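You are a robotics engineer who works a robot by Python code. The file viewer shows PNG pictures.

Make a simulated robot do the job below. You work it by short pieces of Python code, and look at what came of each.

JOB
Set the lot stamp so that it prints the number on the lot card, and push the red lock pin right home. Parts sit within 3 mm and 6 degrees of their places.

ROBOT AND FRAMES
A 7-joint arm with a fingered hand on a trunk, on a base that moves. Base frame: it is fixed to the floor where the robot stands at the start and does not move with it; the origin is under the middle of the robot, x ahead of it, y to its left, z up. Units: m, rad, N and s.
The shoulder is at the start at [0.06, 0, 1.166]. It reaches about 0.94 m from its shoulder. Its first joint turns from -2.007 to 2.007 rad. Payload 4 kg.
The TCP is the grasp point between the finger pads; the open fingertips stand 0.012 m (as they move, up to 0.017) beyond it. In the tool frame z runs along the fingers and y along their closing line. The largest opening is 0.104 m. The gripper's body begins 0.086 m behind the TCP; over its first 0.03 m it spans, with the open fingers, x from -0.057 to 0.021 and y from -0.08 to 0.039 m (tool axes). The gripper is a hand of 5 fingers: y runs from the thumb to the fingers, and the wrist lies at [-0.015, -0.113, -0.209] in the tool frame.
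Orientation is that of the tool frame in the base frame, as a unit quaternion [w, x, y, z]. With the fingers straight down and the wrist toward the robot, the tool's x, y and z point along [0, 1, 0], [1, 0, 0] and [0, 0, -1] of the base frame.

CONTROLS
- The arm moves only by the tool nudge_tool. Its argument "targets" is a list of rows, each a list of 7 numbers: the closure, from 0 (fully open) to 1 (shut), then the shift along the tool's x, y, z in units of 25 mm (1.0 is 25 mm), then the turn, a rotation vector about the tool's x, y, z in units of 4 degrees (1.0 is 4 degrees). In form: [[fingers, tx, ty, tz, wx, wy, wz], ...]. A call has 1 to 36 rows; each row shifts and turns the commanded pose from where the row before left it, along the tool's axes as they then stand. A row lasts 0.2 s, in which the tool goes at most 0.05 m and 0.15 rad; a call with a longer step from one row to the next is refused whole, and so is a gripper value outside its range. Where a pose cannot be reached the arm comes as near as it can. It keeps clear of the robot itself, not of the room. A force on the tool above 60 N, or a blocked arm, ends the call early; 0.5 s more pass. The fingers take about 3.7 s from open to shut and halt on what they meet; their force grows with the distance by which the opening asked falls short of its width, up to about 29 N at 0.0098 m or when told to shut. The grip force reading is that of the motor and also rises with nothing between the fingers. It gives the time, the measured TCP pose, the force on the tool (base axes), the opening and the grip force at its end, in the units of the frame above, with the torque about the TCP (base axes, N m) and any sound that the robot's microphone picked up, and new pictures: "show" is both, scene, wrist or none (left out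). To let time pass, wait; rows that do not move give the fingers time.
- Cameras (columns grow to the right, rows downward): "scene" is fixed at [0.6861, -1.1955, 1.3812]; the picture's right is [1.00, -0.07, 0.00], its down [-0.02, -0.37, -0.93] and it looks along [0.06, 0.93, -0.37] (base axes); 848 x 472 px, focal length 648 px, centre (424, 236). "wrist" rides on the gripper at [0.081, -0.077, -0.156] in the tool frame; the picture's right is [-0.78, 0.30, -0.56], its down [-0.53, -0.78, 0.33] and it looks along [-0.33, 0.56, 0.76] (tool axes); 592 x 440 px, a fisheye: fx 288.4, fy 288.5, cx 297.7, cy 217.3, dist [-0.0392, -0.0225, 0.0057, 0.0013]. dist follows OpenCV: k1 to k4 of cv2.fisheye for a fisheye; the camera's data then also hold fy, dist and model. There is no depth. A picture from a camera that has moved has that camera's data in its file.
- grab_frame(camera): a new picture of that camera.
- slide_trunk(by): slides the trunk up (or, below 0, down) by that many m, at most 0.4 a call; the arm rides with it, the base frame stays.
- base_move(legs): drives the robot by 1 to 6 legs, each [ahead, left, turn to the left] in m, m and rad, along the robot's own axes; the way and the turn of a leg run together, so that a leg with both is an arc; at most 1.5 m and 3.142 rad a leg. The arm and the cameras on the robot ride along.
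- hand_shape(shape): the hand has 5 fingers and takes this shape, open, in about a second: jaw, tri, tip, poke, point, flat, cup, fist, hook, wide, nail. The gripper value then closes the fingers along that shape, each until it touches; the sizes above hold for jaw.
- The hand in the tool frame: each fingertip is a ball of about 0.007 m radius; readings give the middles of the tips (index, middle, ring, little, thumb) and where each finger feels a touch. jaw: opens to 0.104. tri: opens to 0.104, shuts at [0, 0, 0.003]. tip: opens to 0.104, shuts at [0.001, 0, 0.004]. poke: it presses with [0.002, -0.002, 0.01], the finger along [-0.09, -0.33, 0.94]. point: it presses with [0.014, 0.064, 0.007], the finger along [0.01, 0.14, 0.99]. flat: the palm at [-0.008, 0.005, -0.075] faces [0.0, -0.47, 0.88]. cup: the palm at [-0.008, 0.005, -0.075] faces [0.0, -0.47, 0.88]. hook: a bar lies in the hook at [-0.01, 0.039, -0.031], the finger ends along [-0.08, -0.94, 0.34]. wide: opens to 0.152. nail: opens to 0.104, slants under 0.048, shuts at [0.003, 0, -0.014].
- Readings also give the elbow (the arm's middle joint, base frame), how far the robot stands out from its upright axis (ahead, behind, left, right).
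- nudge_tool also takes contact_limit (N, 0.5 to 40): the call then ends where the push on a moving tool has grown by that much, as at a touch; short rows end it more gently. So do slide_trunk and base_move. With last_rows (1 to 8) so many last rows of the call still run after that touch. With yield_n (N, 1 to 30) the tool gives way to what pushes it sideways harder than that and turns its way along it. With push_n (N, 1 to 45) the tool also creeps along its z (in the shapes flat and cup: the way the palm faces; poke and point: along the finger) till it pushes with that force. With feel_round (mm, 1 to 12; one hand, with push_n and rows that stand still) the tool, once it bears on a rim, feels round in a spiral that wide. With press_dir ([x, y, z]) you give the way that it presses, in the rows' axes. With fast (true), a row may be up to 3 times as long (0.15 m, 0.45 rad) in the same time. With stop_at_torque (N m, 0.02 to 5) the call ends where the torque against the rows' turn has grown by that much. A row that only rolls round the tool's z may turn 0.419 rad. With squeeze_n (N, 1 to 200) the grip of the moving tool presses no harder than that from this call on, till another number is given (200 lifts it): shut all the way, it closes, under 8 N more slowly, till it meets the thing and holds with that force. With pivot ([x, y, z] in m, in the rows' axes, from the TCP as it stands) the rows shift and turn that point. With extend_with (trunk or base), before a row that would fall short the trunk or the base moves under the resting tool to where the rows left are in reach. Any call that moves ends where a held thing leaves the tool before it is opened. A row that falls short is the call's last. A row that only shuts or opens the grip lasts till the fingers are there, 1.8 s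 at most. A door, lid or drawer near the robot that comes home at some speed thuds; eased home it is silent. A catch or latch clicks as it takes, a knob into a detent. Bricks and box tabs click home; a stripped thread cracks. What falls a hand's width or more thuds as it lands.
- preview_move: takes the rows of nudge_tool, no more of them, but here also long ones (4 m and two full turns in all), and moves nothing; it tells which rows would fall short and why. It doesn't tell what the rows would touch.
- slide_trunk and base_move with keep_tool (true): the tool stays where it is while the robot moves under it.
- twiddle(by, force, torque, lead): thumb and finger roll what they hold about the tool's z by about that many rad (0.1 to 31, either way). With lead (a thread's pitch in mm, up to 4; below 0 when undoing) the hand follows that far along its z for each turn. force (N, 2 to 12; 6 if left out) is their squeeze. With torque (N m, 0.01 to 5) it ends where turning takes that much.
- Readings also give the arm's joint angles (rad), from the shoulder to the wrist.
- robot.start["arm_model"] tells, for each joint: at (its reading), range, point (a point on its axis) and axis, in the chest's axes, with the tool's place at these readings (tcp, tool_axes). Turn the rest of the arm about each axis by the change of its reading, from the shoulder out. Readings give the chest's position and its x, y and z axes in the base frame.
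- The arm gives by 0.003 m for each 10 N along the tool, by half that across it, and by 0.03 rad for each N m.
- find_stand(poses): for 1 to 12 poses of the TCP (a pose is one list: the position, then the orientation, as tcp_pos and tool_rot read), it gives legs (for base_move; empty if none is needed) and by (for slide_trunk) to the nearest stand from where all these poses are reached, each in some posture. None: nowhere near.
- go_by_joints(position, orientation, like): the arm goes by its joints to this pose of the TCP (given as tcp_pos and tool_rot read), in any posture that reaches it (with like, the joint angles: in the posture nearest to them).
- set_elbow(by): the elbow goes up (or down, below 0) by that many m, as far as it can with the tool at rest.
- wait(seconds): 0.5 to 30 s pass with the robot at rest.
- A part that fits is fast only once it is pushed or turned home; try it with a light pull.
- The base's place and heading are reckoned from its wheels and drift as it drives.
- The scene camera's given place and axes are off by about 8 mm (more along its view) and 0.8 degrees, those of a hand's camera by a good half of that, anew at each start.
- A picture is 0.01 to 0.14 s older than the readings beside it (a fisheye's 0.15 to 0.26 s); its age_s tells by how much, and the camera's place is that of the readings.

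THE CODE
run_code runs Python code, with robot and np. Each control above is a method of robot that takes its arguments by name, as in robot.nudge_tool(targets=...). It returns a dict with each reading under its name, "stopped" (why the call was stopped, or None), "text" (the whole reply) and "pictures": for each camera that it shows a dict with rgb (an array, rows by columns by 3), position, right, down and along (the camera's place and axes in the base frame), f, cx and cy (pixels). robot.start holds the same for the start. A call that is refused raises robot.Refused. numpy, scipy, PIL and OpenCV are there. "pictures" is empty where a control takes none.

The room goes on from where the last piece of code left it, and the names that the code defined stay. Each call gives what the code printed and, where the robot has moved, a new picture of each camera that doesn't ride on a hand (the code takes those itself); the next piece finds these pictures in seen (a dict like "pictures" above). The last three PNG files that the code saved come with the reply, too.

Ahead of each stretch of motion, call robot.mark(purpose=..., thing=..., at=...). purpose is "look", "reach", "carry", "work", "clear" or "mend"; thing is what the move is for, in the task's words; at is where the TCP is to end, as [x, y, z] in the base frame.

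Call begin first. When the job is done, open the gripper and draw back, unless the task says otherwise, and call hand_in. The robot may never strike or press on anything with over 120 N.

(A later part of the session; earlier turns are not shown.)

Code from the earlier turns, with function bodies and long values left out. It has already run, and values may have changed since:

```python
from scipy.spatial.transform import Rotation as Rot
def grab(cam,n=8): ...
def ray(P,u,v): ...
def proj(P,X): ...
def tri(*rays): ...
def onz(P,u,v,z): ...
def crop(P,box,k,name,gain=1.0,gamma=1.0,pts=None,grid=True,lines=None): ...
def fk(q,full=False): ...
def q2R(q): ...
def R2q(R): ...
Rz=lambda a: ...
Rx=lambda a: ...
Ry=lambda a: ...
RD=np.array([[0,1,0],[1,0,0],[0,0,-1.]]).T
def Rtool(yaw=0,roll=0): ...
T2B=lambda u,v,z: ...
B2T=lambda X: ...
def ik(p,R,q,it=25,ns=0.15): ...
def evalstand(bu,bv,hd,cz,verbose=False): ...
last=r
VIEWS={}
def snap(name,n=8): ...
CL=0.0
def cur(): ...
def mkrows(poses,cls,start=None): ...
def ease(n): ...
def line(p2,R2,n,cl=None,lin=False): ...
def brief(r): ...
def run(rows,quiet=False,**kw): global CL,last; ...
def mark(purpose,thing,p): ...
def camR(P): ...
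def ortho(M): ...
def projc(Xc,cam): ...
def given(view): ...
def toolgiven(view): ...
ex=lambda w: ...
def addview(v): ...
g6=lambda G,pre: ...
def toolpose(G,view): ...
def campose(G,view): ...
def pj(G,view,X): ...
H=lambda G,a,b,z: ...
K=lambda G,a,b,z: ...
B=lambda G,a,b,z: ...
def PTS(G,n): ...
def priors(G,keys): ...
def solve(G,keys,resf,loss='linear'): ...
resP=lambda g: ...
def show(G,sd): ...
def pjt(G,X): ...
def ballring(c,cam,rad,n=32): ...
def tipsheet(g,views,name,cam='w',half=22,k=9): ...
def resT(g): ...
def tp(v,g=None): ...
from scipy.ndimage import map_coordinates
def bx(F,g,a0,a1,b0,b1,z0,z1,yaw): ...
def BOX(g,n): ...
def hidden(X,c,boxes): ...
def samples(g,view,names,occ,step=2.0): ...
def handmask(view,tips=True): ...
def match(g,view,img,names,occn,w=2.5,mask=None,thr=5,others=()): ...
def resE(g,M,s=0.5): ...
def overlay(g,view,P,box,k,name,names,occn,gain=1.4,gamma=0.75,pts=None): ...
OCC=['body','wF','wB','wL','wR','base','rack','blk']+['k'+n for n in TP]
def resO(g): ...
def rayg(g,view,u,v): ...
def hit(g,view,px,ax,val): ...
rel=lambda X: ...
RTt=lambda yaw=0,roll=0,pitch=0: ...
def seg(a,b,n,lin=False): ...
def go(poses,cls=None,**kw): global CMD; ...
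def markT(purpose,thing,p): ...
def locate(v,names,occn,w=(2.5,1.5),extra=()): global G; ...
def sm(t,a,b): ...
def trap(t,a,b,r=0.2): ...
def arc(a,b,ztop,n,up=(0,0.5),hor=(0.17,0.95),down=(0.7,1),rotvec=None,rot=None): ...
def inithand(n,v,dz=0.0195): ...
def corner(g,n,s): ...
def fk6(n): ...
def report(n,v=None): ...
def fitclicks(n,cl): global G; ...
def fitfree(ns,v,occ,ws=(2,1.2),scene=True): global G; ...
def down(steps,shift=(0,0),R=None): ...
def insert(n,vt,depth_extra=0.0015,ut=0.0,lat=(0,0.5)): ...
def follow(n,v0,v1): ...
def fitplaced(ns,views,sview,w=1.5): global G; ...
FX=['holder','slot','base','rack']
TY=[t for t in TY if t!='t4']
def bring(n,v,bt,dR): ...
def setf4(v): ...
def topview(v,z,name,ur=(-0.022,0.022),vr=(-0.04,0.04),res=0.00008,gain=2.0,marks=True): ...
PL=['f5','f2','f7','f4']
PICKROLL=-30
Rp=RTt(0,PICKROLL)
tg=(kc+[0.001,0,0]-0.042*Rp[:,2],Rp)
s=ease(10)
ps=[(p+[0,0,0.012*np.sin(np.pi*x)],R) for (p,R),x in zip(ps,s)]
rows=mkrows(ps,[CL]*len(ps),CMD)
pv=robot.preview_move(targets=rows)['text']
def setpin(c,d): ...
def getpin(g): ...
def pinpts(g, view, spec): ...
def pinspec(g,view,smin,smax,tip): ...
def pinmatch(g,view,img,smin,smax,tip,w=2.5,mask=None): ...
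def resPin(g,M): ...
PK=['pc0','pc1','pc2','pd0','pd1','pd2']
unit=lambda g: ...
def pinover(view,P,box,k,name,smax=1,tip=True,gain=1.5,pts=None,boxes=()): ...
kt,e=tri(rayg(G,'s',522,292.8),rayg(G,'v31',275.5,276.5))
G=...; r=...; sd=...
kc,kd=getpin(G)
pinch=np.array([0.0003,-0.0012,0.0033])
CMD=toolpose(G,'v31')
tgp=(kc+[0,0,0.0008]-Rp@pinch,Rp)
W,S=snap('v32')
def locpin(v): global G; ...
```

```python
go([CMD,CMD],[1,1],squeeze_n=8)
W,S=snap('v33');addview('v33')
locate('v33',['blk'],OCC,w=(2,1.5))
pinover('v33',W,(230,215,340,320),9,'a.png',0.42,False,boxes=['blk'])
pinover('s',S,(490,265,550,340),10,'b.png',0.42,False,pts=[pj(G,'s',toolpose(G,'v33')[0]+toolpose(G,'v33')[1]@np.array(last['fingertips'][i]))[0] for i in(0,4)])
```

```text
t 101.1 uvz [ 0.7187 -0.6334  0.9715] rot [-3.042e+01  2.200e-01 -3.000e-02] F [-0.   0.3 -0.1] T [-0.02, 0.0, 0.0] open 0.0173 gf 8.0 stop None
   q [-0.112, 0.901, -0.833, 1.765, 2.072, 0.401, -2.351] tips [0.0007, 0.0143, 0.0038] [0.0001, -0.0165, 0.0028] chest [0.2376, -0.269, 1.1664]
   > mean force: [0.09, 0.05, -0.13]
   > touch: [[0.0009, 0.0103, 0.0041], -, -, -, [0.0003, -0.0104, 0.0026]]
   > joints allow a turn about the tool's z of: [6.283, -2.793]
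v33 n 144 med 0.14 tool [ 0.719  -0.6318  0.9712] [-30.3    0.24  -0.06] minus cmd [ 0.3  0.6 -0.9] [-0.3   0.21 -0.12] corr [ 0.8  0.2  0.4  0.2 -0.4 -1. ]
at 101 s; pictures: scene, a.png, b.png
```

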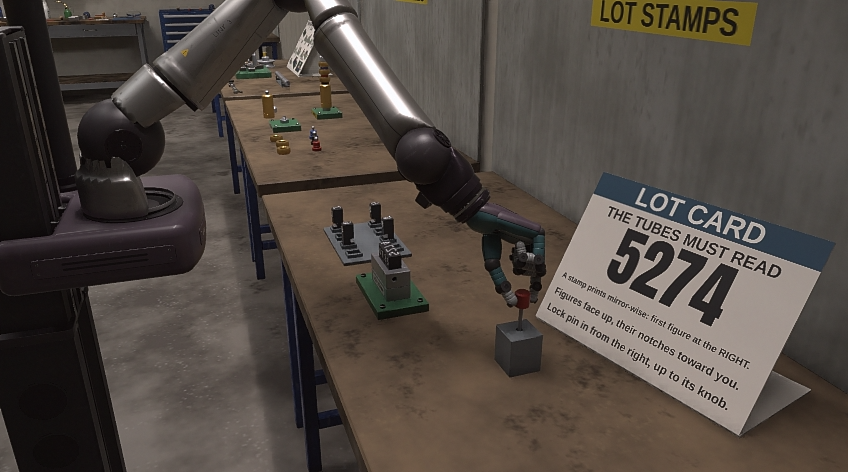

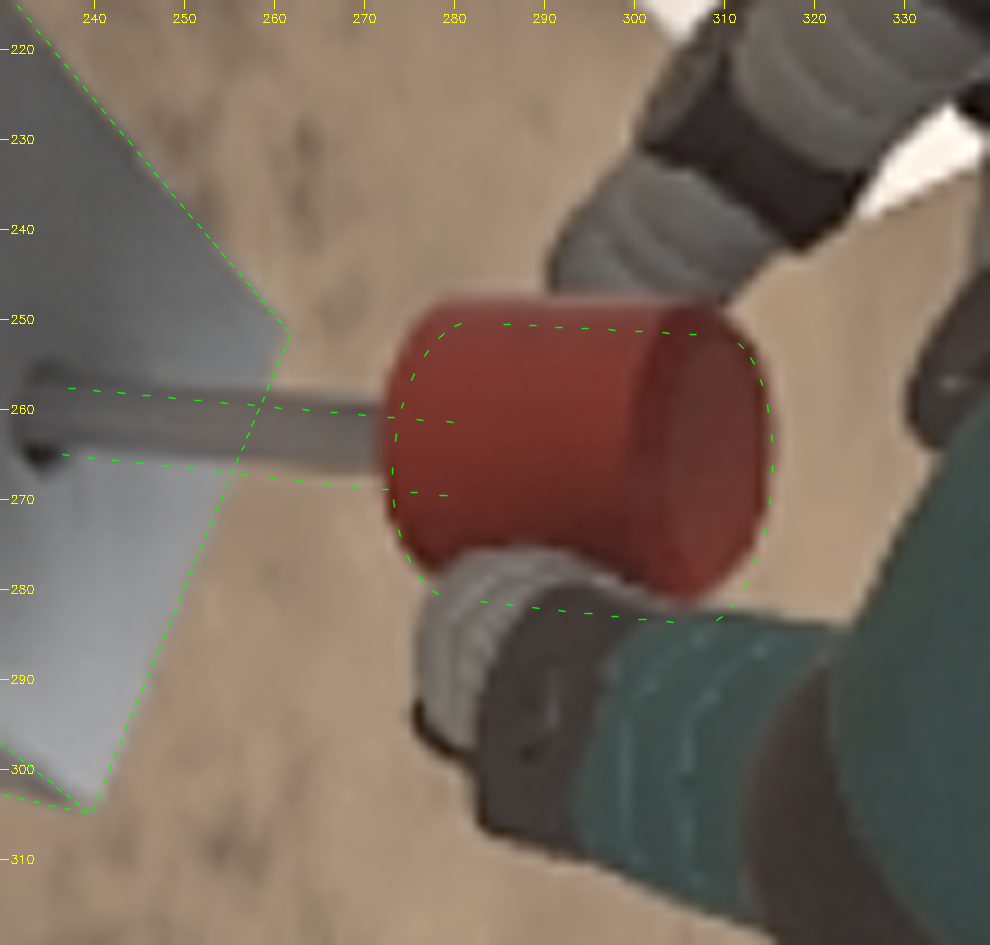

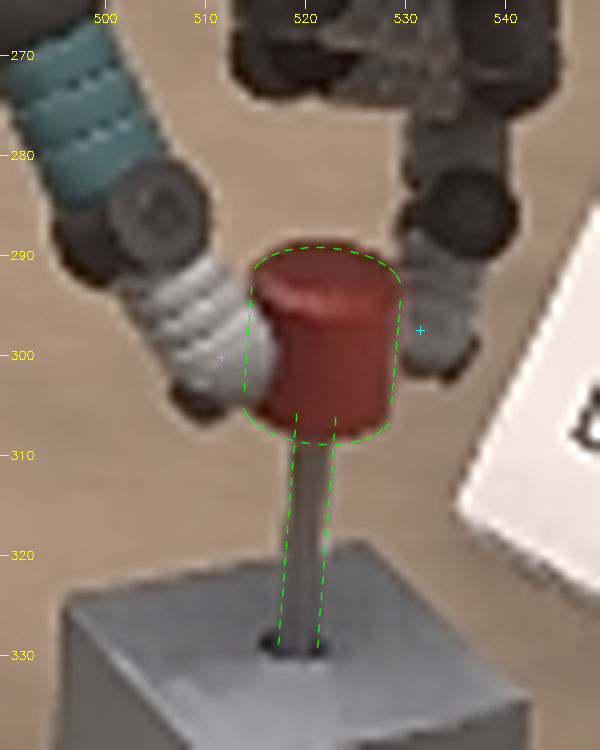

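```python
HOLE=H(G,-0.0069,-G['hl'],G['ht']-0.0109)
markT('carry','red lock pin to the hole on the right of the stamp',HOLE-[0,0.115,0])
st=np.array([2,3,5,6,7,7,7,7,7,7,6,4,2]);z=np.cumsum(st)/1000
ps=[(CMD[0]+np.array([-0.0012*min(1,x/0.02),0.0003*min(1,x/0.02),x]),CMD[1]) for x in z]
go(ps)
W,S=snap('v34');addview('v34')
locate('v34',['blk'],OCC,w=(2,1.5))
p,R=toolpose(G,'v34');setpin(p+R@np.array([0.001,0,0.0035]),[0,0,-1])
pinover('v34',W,(180,215,340,320),7,'a.png',1,True,boxes=['blk'])
pinover('s',S,(490,215,560,340),9,'b.png',1,True)
```

```text
t 104.2 uvz [ 0.7174 -0.6317  1.0409] rot [-30.34   0.13  -0.13] F [0.3 0.2 0.5] T [-0.02, -0.04, 0.02] open 0.0173 gf 7.8 stop None
   q [-0.11, 0.716, -0.824, 1.751, 1.614, 0.333, -2.004] tips [0.0007, 0.0143, 0.0038] [0.0001, -0.0165, 0.0028] chest [0.2375, -0.2691, 1.1664]
   > touch: [[0.001, 0.0104, 0.0042], -, -, -, [0.0013, -0.0104, 0.0024]]
   > joints allow a turn about the tool's z of: [6.283, -2.618]
v34 n 109 med 0.14 tool [ 0.7181 -0.6312  1.0403] [-30.28   0.14  -0.1 ] minus cmd [ 0.5  0.8 -1.8] [-0.28  0.11 -0.13] corr [ 0.6  0.1 -0.3  0.6  0.1 -1.2]
at 104 s; pictures: scene, a.png, b.png
```

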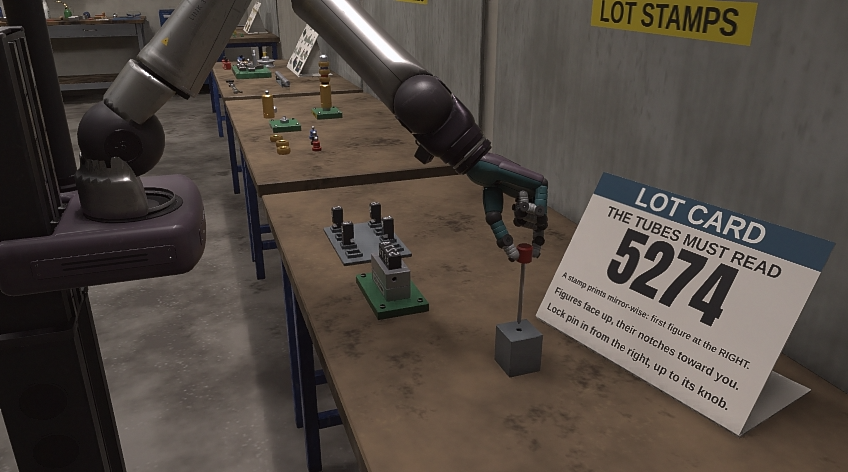

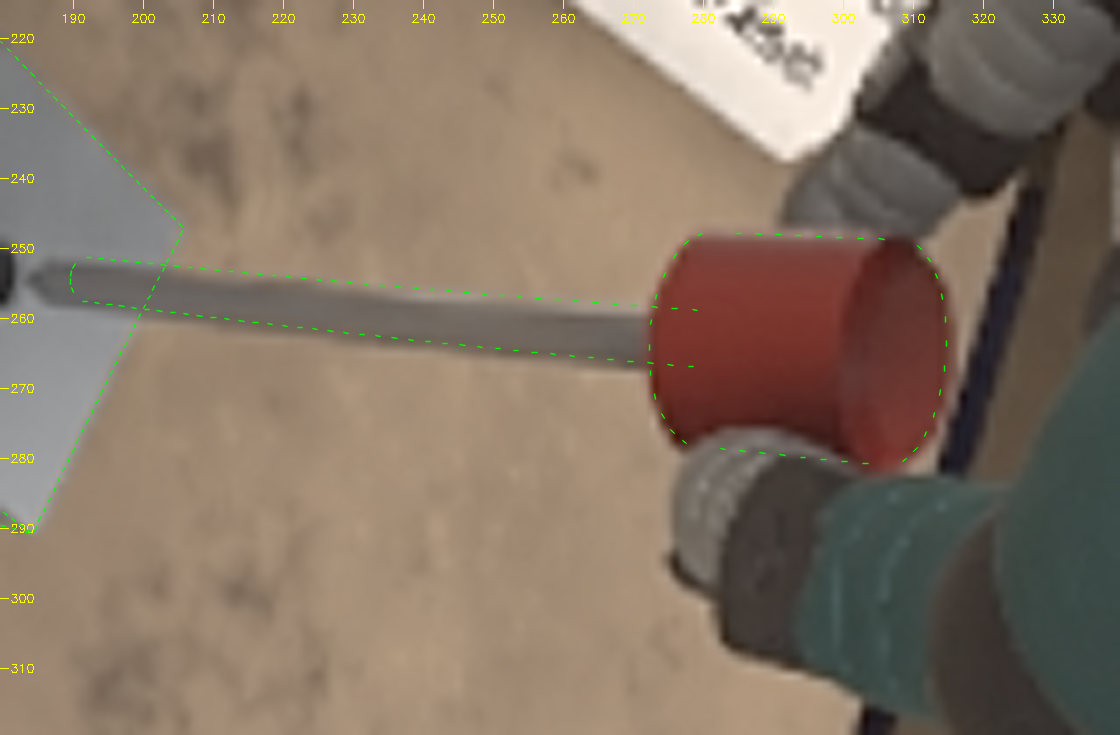

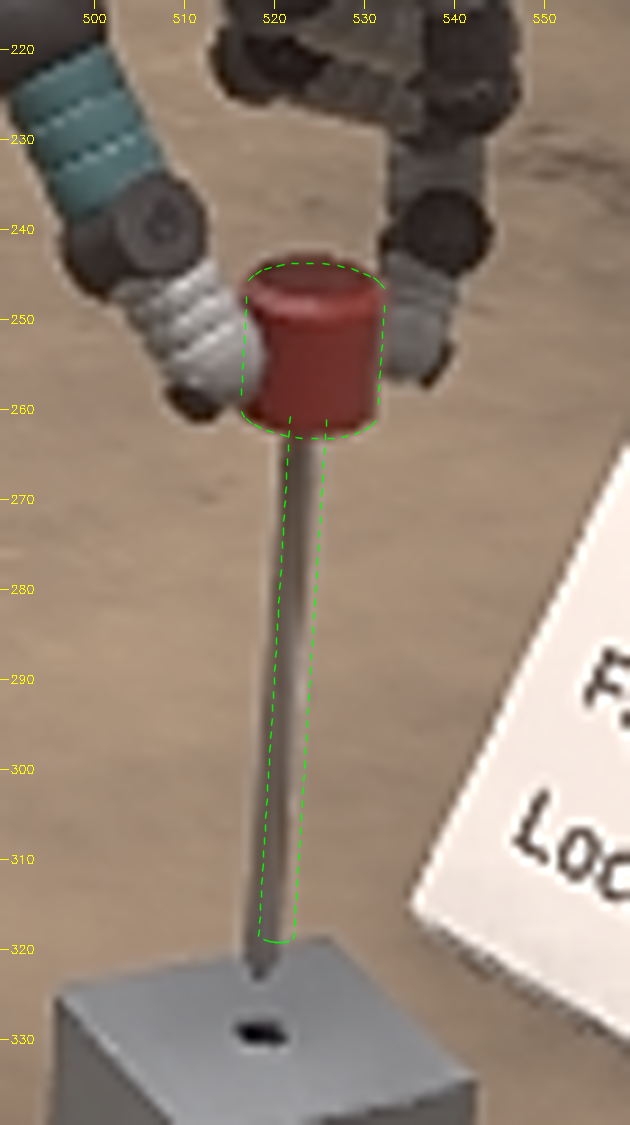

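```python
tipX,e=tri(rayg(G,'s',518.3,323.5),rayg(G,'v34',183.3,254.3));print(tipX,e)
c,d=getpin(G);setpin(c+[-0.0007,0,0.0005],tipX-c)
G['pl']=0.097
thumbW=lambda p:np.hypot(p[0]-287,p[1]-288)<15 or (p[1]>279 and p[0]<303)
thumbS=lambda p:np.hypot(p[0]-513.5,p[1]-254.5)<6.5
for w in(2,1.5):
    M=[pinmatch(G,'v34',W['rgb'],0.12,0.9,False,w,thumbW),pinmatch(G,'s',S['rgb'],0.08,0.9,False,w,thumbS)]
    def rtip(g):
        c,d=getpin(g);t=c+d*(g['kh']+g['pl']);return np.r_[pj(g,'s',t)[0]-(518.3,323.3),pj(g,'v34',t)[0]-(183.8,254.3)]/0.3
    G,sd,r=solve(G,PK+['kr','kh','pr','pl'],lambda g:np.r_[resPin(g,M),unit(g),rtip(g)],loss='soft_l1')
show(G,sd);print(np.median(abs(r.fun))*0.4,rtip(G))
def pintool(v):
    p,R=toolpose(G,v);c,d=getpin(G);return R.T@(c-p),R.T@d
ct,dt=pintool('v34');print(ct*1000,dt,np.degrees(np.arctan2(dt[0],dt[2])),np.degrees(np.arcsin(dt[1])))
pinover('v34',W,(170,215,340,320),7,'a.png',1,False)
AXH=np.array([-G['hy'],1,0]);AXH/=np.linalg.norm(AXH)
def pose_for(tip,ct,dt,R0,ax=AXH):
    d0=R0@dt;w=np.cross(d0,ax);R=ex(w/np.linalg.norm(w)*np.arcsin(np.linalg.norm(w)))@R0
    return (tip-ax*(G['kh']+G['pl'])-R@ct,R)
tg=pose_for(HOLE-0.012*AXH,ct,dt,RTt(0,60));print(tg[0],np.degrees(Rot.from_matrix(tg[1]@RD.T).as_rotvec()))
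CMD=toolpose(G,'v34')
n=20;t=np.arange(1,n+1)/n;w=Rot.from_matrix(tg[1]@CMD[1].T).as_rotvec()
ps=[(CMD[0]+(tg[0]-CMD[0])*np.array([sm(x,0.03,0.7),sm(x,0.1,1),sm(x,0.3,0.97)]),ex(w*trap(x,0,0.8,0.25))@CMD[1]) for x in t]
print(np.array([np.r_[p,p+R@(ct+dt*0.108)] for p,R in ps]).round(3))
rows=mkrows(ps+[(tg[0]+AXH*0.055,tg[1]),(tg[0]+AXH*0.112,tg[1])],[CL]*22,CMD);print(np.abs(np.array(rows[:20])).max(0).round(2));pv=robot.preview_move(targets=rows)['text'];print(pv)
```

```text
[ 0.71635462 -0.63041734  0.92780017] [0.0001, 0.0001]
pc0=717.1(0.1)  pc1=-631.9(0.1)  pc2=1037.5(0.1)  pd0=-7.6(1.4)  pd1=10.8(2.0)  pd2=-999.9(1.0)  kr=10.4(0.1)  kh=9.9(0.1)  pr=2.7(0.0)  pl=99.3(0.4)
0.17902988257545033 [-0.11996749  0.32074113  0.20284202  0.74678541]
[ 0.87506144 -1.0010841   2.77932322] [ 0.51346415 -0.00563521  0.85809254] 30.895395936805865 -0.32287549437976365
[ 0.60129876 -0.5331649   0.91649506] [59.1045792  -0.086974   -0.14538385]
[[ 0.718 -0.631  1.04   0.716 -0.629  0.929]
 [ 0.715 -0.631  1.04   0.713 -0.624  0.93 ]
 [ 0.708 -0.63   1.04   0.706 -0.614  0.931]
 [ 0.699 -0.628  1.04   0.698 -0.599  0.933]
 [ 0.689 -0.624  1.04   0.687 -0.581  0.938]
 [ 0.676 -0.619  1.04   0.675 -0.563  0.944]
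 [ 0.664 -0.613  1.038  0.662 -0.545  0.95 ]
 [ 0.651 -0.606  1.033  0.649 -0.527  0.954]
 [ 0.638 -0.598  1.024  0.636 -0.51   0.957]
 [ 0.626 -0.59   1.014  0.625 -0.494  0.958]
 [ 0.616 -0.582  1.001  0.615 -0.48   0.959]
 [ 0.608 -0.574  0.988  0.607 -0.467  0.959]
 [ 0.603 -0.566  0.974  0.602 -0.457  0.957]
 [ 0.601 -0.559  0.961  0.6   -0.448  0.953]
 [ 0.601 -0.552  0.948  0.6   -0.441  0.945]
 [ 0.601 -0.546  0.936  0.6   -0.435  0.936]
 [ 0.601 -0.54   0.927  0.6   -0.43   0.926]
 [ 0.601 -0.537  0.92   0.6   -0.426  0.92 ]
 [ 0.601 -0.534  0.917  0.6   -0.423  0.916]
 [ 0.601 -0.533  0.916  0.6   -0.422  0.916]]
[1.   0.26 0.52 0.62 0.   1.86 0.  ]
every row is in reach
fingertips at the last pose, as now bent (base frame): [[0.704, -0.237, 0.916], [0.704, -0.298, 0.941], [0.706, -0.312, 0.93], [0.707, -0.323, 0.922], [0.674, -0.246, 0.916]]
at 104 s; pictures: scene, a.png
```

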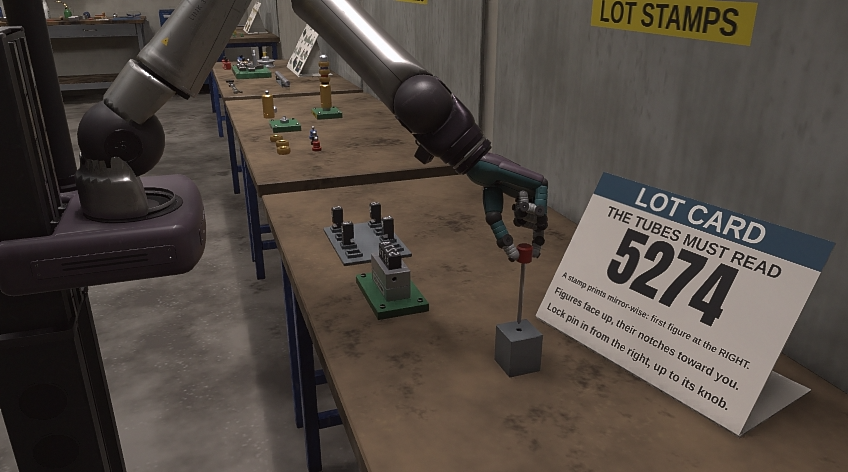

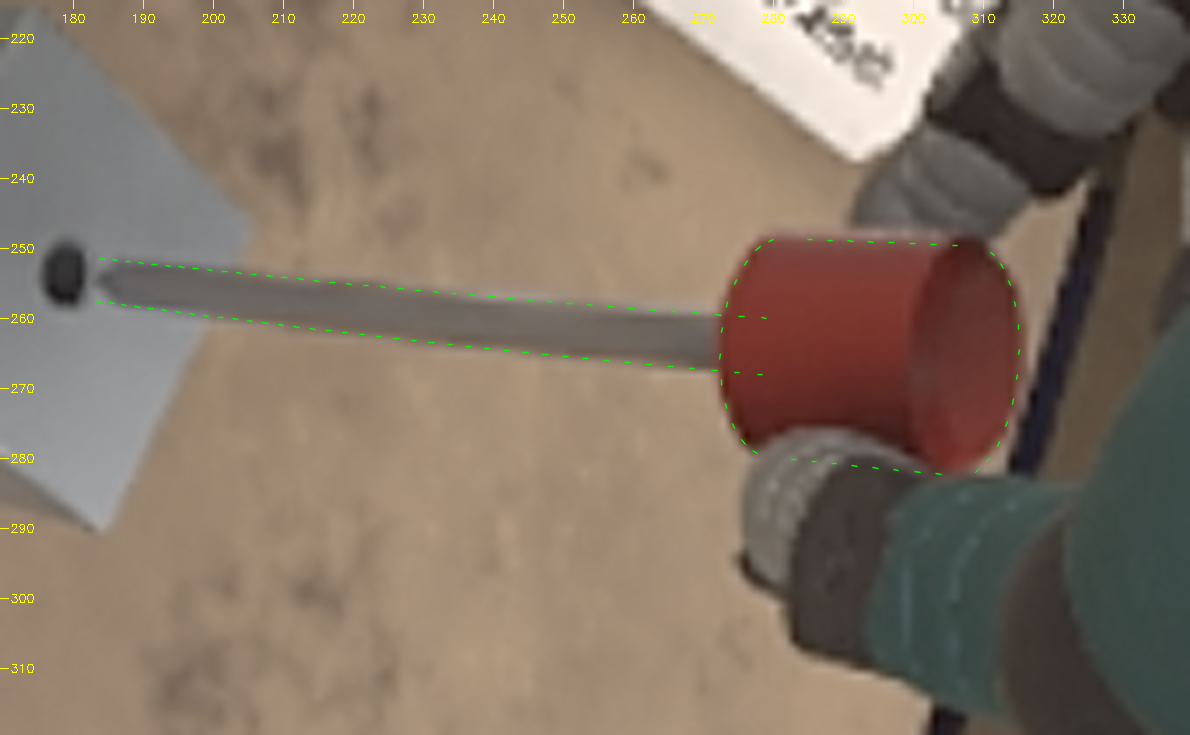

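```python
go(ps)
W,S=snap('v35');addview('v35')
locate('v35',FX+TY+PL,OCC+TY+PL,w=(3,2.5,1.5))
p,R=toolpose(G,'v35');setpin(p+R@ct,R@dt)
overlay(G,'v35',W,(0,0,592,440),2,'a.png',PL+FX+TY,OCC+TY+PL,gain=1.3)
pinover('v35',W,(120,200,330,320),6,'b.png',1,False,boxes=FX+PL,pts=[pj(G,'v35',HOLE)[0]])
pinover('s',S,(340,220,470,350),8,'c.png',1,False,boxes=FX+PL)
```

```text
t 109.0 uvz [ 0.5989 -0.5344  0.9158] rot [59.01 -0.1   0.08] F [-0.4  0.3 -0.6] T [-0.02, -0.02, 0.01] open 0.0173 gf 8.3 stop None
   q [0.635, 1.187, -0.457, 1.531, 1.484, 1.613, -1.503] tips [0.0007, 0.0143, 0.0038] [0.0001, -0.0165, 0.0028] chest [0.2385, -0.2699, 1.1674]
   > touch: [[0.0015, 0.0095, 0.004], -, -, -, [0.0006, -0.0116, 0.0027]]
   > joints allow a turn about the tool's z of: [2.793, -1.396]
v35 n 341 med 0.2 tool [ 0.6009 -0.5347  0.9168] [58.82  0.14  0.22] minus cmd [-0.4 -1.5  0.3] [-0.29  0.02  0.41] corr [ 0.8 -0.3 -0.  -3.4  1.9 -0.2]
at 109 s; pictures: scene, a.png, b.png, c.png
```

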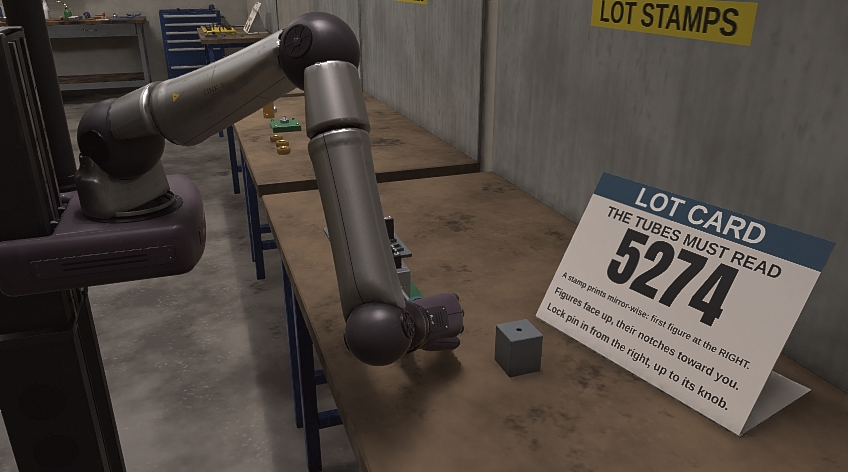

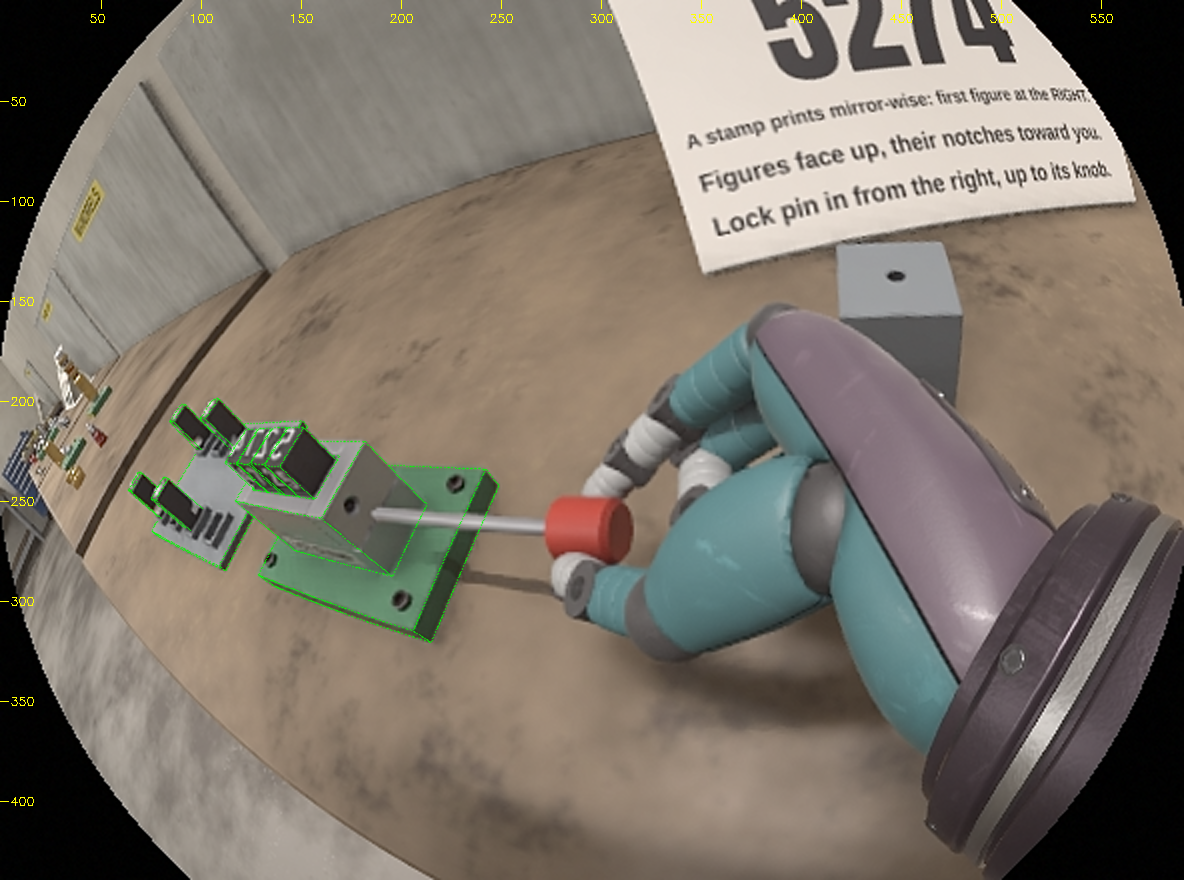

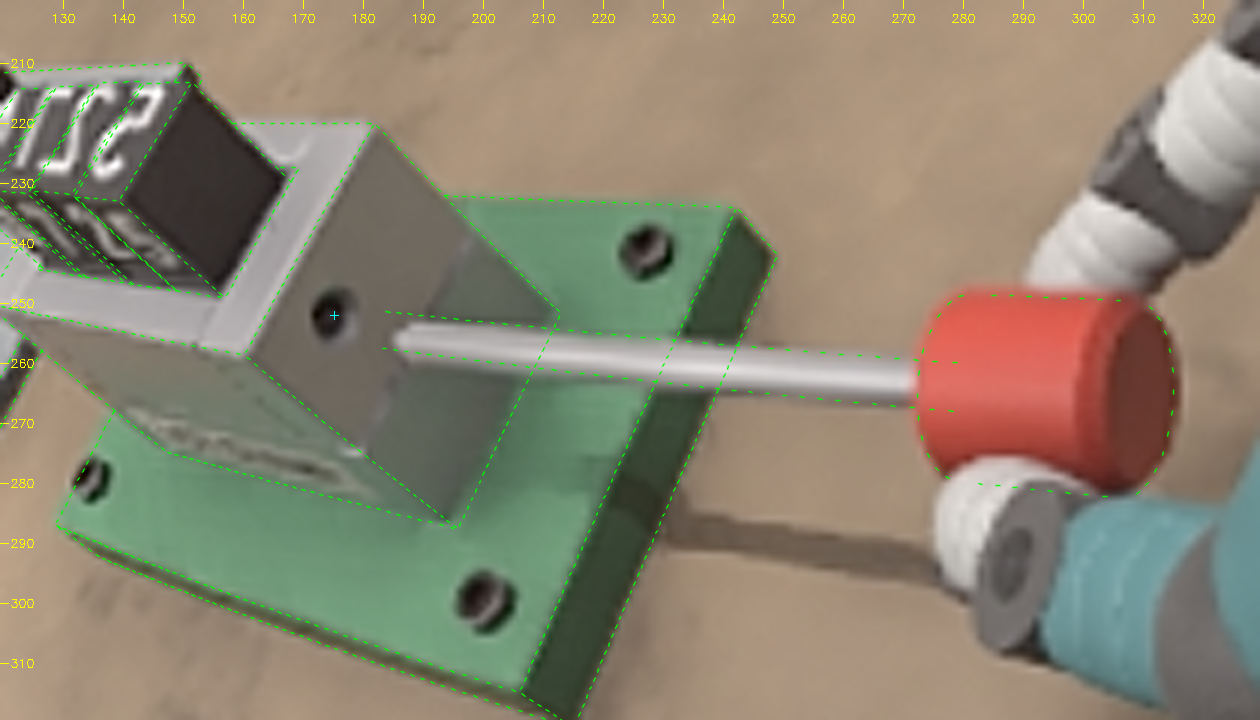

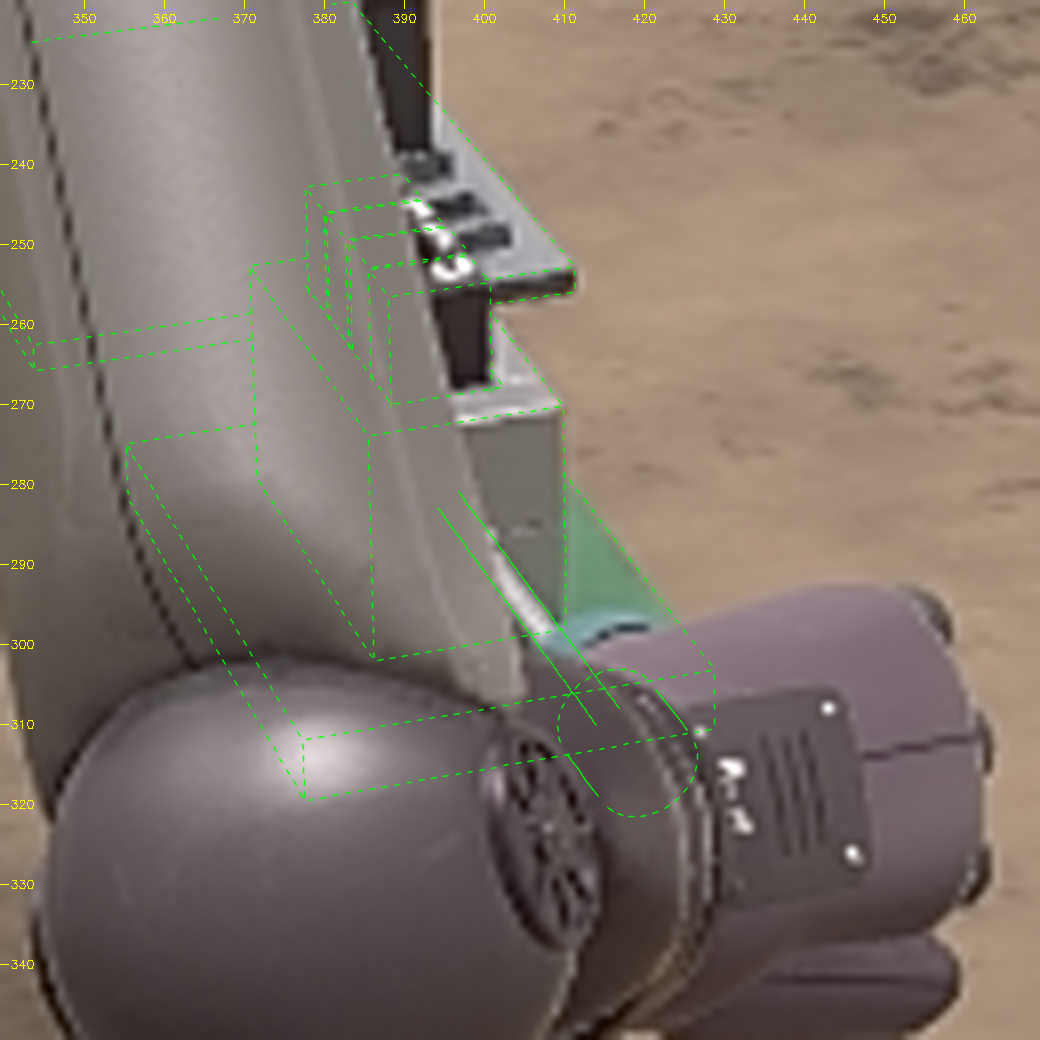

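```python
crop(W,(160,235,210,275),20,'a.png',gain=1.6,gamma=0.9)
# centre line of the shaft in the wrist picture
def fitpin(v,smax=0.9,tippx=None,scene_rng=None,sig_yaw=0.01,ws=(2.5,1.5,1.2)):
    global G
    c0,d0=getpin(G)
    for w in ws:
        M=[pinmatch(G,v,VIEWS[v]['w']['rgb'],0.1,smax,False,w,thumbW)]
        if scene_rng:
            m=pinmatch(G,'s',VIEWS[v]['s']['rgb'],*scene_rng,False,1.2);k=m[1][:,0]==1;M.append((m[0],m[1][k],m[2][k],m[3][k]))
        def f(g):
            c,d=getpin(g);o=[resPin(g,M),unit(g),(c-c0)/0.0004,[(d[0]-d0[0])/sig_yaw,(d[2]-d0[2])/0.05]]
            if tippx: o.append((pj(g,v,c+d*(g['kh']+g['pl']))[0]-tippx)/0.4)
            return np.concatenate(o)
        G,sd,r=solve(G,PK,f,loss='soft_l1')
    c,d=getpin(G);t=c+d*(G['kh']+G['pl'])
    print('knob-hole',((c-HOLE)*1000).round(1),'tip-hole',((t-HOLE)*1000).round(1),'dir',d.round(4),{k:round(float(s*1000),1) for k,s in sd.items()})
p,R=toolpose(G,'v35')
setpin(p+R@ct,R@dt);c,d=getpin(G);print('rigid',((c+d*(G['kh']+G['pl'])-HOLE)*1000).round(1))
for kw in (dict(sig_yaw=0.0003),dict(tippx=(185.2,256.1),sig_yaw=0.05),dict(scene_rng=(0.33,0.52),sig_yaw=0.05),dict(tippx=(185.2,256.1),scene_rng=(0.33,0.52),sig_yaw=0.004)):
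    setpin(p+R@ct,R@dt+[0,0,-0.03]);fitpin('v35',**kw)
c,d=getpin(G)
pinover('v35',W,(160,230,330,290),7,'b.png',1,False,pts=[pj(G,'v35',HOLE)[0],pj(G,'v35',c+d*(G['kh']+G['pl']))[0]])
pinover('s',S,(390,275,420,310),24,'c.png',1,False)
```

```text
rigid [ -1.1 -13.5  -0.2]
knob-hole [   0.2 -122.8    0.9] tip-hole [ -0.9 -13.6  -2.5] dir [-0.0099  0.9995 -0.0308] {'pc0': 0.2, 'pc1': 0.2, 'pc2': 0.3, 'pd0': 0.3, 'pd1': 1.0, 'pd2': 2.6}
knob-hole [ 1.000e-01 -1.229e+02  1.000e+00] tip-hole [ -0.9 -13.7  -2.4] dir [-0.0093  0.9995 -0.0312] {'pc0': 0.2, 'pc1': 0.2, 'pc2': 0.3, 'pd0': 3.1, 'pd1': 1.0, 'pd2': 5.2}
knob-hole [   0.4 -122.5    0.6] tip-hole [  6.7 -14.7 -15.8] dir [ 0.0573  0.9871 -0.1496] {'pc0': 0.2, 'pc1': 0.2, 'pc2': 0.3, 'pd0': 13.9, 'pd1': 4.6, 'pd2': 24.5}
knob-hole [   0.2 -122.9    1. ] tip-hole [ -0.9 -13.7  -2.4] dir [-0.0096  0.9995 -0.0308] {'pc0': 0.2, 'pc1': 0.2, 'pc2': 0.3, 'pd0': 2.4, 'pd1': 1.0, 'pd2': 4.2}
at 109 s; pictures: a.png, b.png, c.png
```

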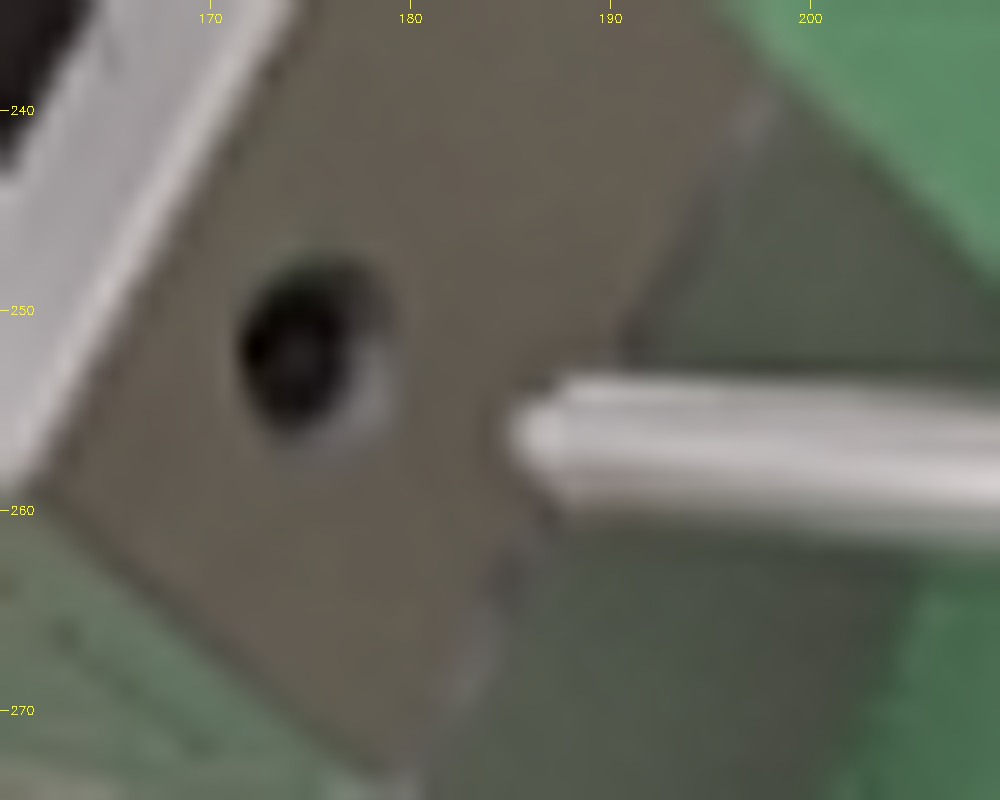

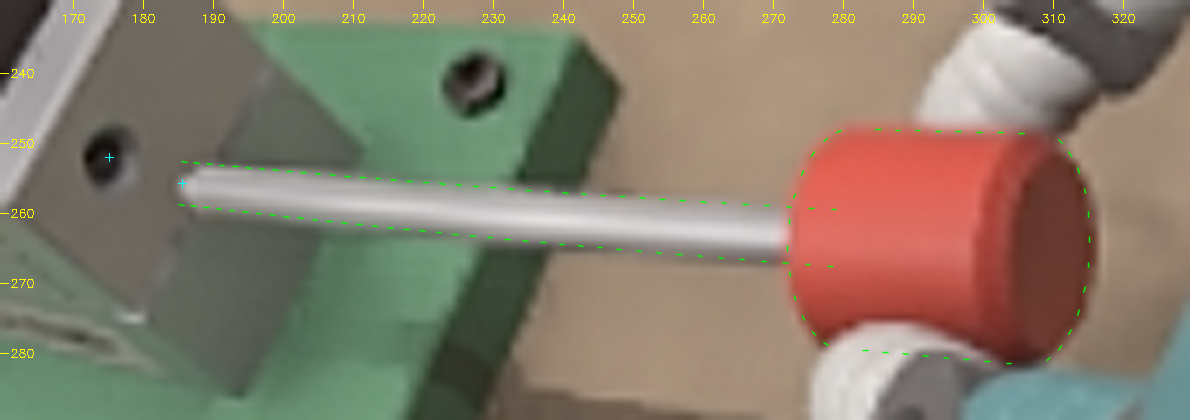

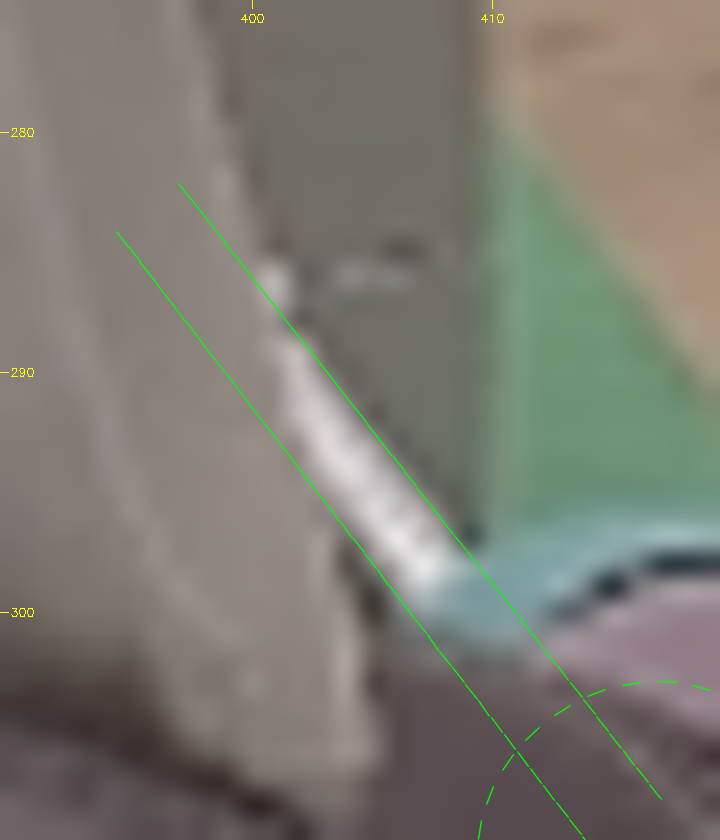

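```python
ct,dt=pintool('v35');CMD=toolpose(G,'v35')
tg=pose_for(HOLE-0.003*AXH,ct,dt,CMD[1]);print(tg[0],np.degrees(Rot.from_matrix(tg[1]@RD.T).as_rotvec()))
go(seg(CMD,tg,4))
W,S=snap('v36');addview('v36')
locate('v36',FX+TY+PL,OCC+TY+PL,w=(3,2.5,1.5))
p,R=toolpose(G,'v36');setpin(p+R@ct,R@dt);fitpin('v36',sig_yaw=0.001)
c,d=getpin(G)
pinover('v36',W,(160,230,330,290),7,'b.png',1,False,pts=[pj(G,'v36',HOLE)[0],pj(G,'v36',c+d*(G['kh']+G['pl']))[0]])
crop(W,(160,235,210,275),16,'a.png',gain=1.6,gamma=0.9)
```

```text
[ 0.60107469 -0.52404309  0.91579039] [ 6.05847818e+01 -5.96234663e-02 -1.38328393e-01]
t 110.2 uvz [ 0.6001 -0.524   0.9169] rot [61.01 -0.09 -0.29] F [ 0.4  0.1 -0.3] T [-0.01, -0.01, 0.0] open 0.0173 gf 7.9 stop None
   q [0.635, 1.19, -0.44, 1.552, 1.492, 1.616, -1.501] tips [0.0007, 0.0143, 0.0038] [0.0001, -0.0165, 0.0028] chest [0.2384, -0.2698, 1.1674]
   > touch: [[0.0016, 0.0099, 0.0036], -, -, -, [0.0015, -0.0108, 0.002]]
   > joints allow a turn about the tool's z of: [2.793, -1.571]
v36 n 354 med 0.18 tool [ 0.6009 -0.5253  0.9166] [ 6.059e+01 -5.000e-02 -3.000e-02] minus cmd [-0.2 -1.2  0.8] [ 0.01 -0.05  0.09] corr [ 1.2 -0.7  1.2 -6.3  1.7  5.1]
knob-hole [   0.  -113.5    0.9] tip-hole [-0.4 -4.3  1. ] dir [-0.004   1.      0.0014] {'pc0': 0.2, 'pc1': 0.2, 'pc2': 0.3, 'pd0': 1.1, 'pd1': 1.0, 'pd2': 3.3}
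at 110 s; pictures: scene, b.png, a.png
```

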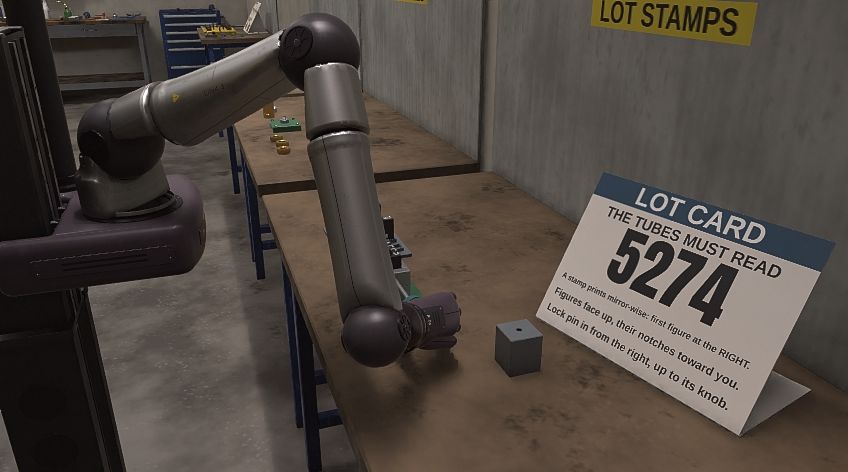

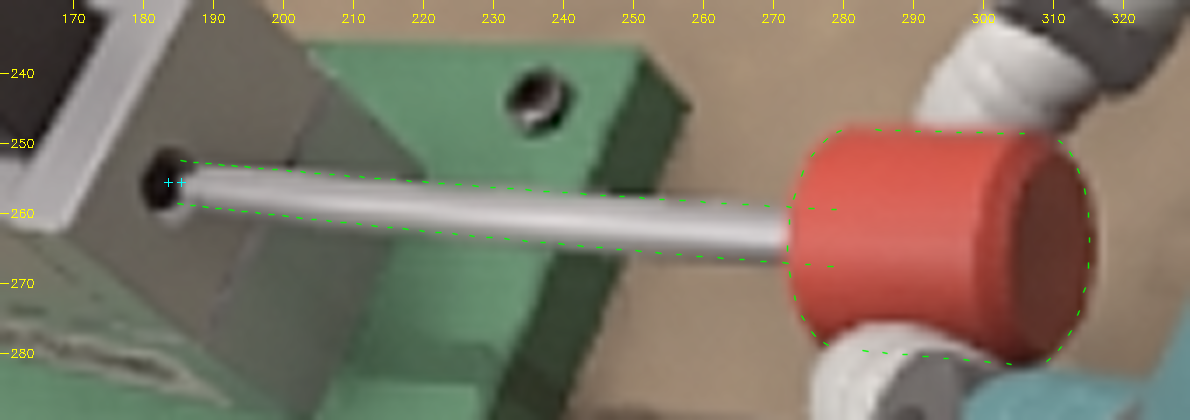

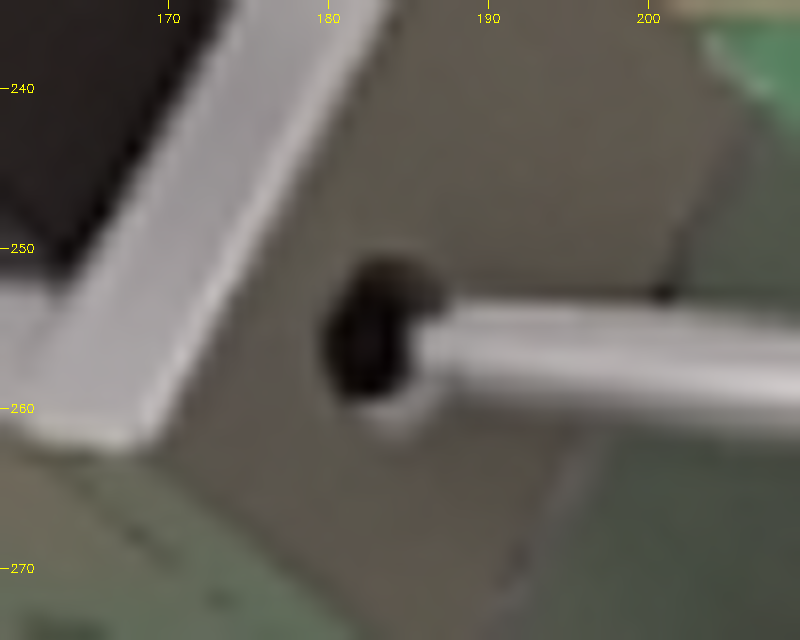

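```python
markT('work','red lock pin pushed home',CMD[0]+AXH*0.1035)
def along(steps,off=(0,0,0)):
    s=np.cumsum(steps)/1000;return [(CMD[0]+np.array(off)+AXH*x,CMD[1]) for x in s]
go(along([2,2,2,2,3,3,3,4,5,5,5,5,5,5,5,5,5,5,4],(0.0002,0,-0.001)),contact_limit=3)
W,S=snap('v37');addview('v37')
locate('v37',FX+TY+PL,OCC+TY+PL,w=(3,2.5,1.5))
p,R=toolpose(G,'v37');setpin(p+R@ct,AXH)
c,d=getpin(G);vis=max(0.15,min(0.9,(HOLE[1]-c[1]-0.014)/G['pl']))
fitpin('v37',smax=vis,sig_yaw=0.01)
pinover('v37',W,(150,200,340,330),6,'b.png',vis,False,pts=[pj(G,'v37',HOLE)[0]],boxes=FX+PL)
```

```text
t 114.5 uvz [ 0.5992 -0.4488  0.9172] rot [61.07 -0.18 -0.29] F [0.1 0.9 0. ] T [0.0, -0.02, 0.01] open 0.0173 gf 8.8 stop None
   q [0.529, 1.114, -0.391, 1.772, 1.559, 1.525, -1.606] tips [0.0007, 0.0143, 0.0038] [0.0001, -0.0165, 0.0028] chest [0.2378, -0.2701, 1.1654]
   > touch: [[0.0009, 0.0096, 0.0048], -, -, -, [0.0009, -0.0114, 0.0024]]
   > joints allow a turn about the tool's z of: [3.142, -2.094]
v37 n 488 med 0.2 tool [ 0.6018 -0.4488  0.9164] [ 6.079e+01 -1.000e-02 -3.000e-01] minus cmd [0.7 0.2 1.6] [ 0.21  0.12 -0.11] corr [ 0.5 -0.5 -0.1 -2.1  4.2  0.8]
knob-hole [  0.5 -37.5   1.2] tip-hole [ 1.9 71.6 -5.1] dir [ 0.0124  0.9982 -0.0582] {'pc0': 0.2, 'pc1': 0.3, 'pc2': 0.4, 'pd0': 12.8, 'pd1': 1.8, 'pd2': 22.7}
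at 114 s; pictures: scene, b.png
```

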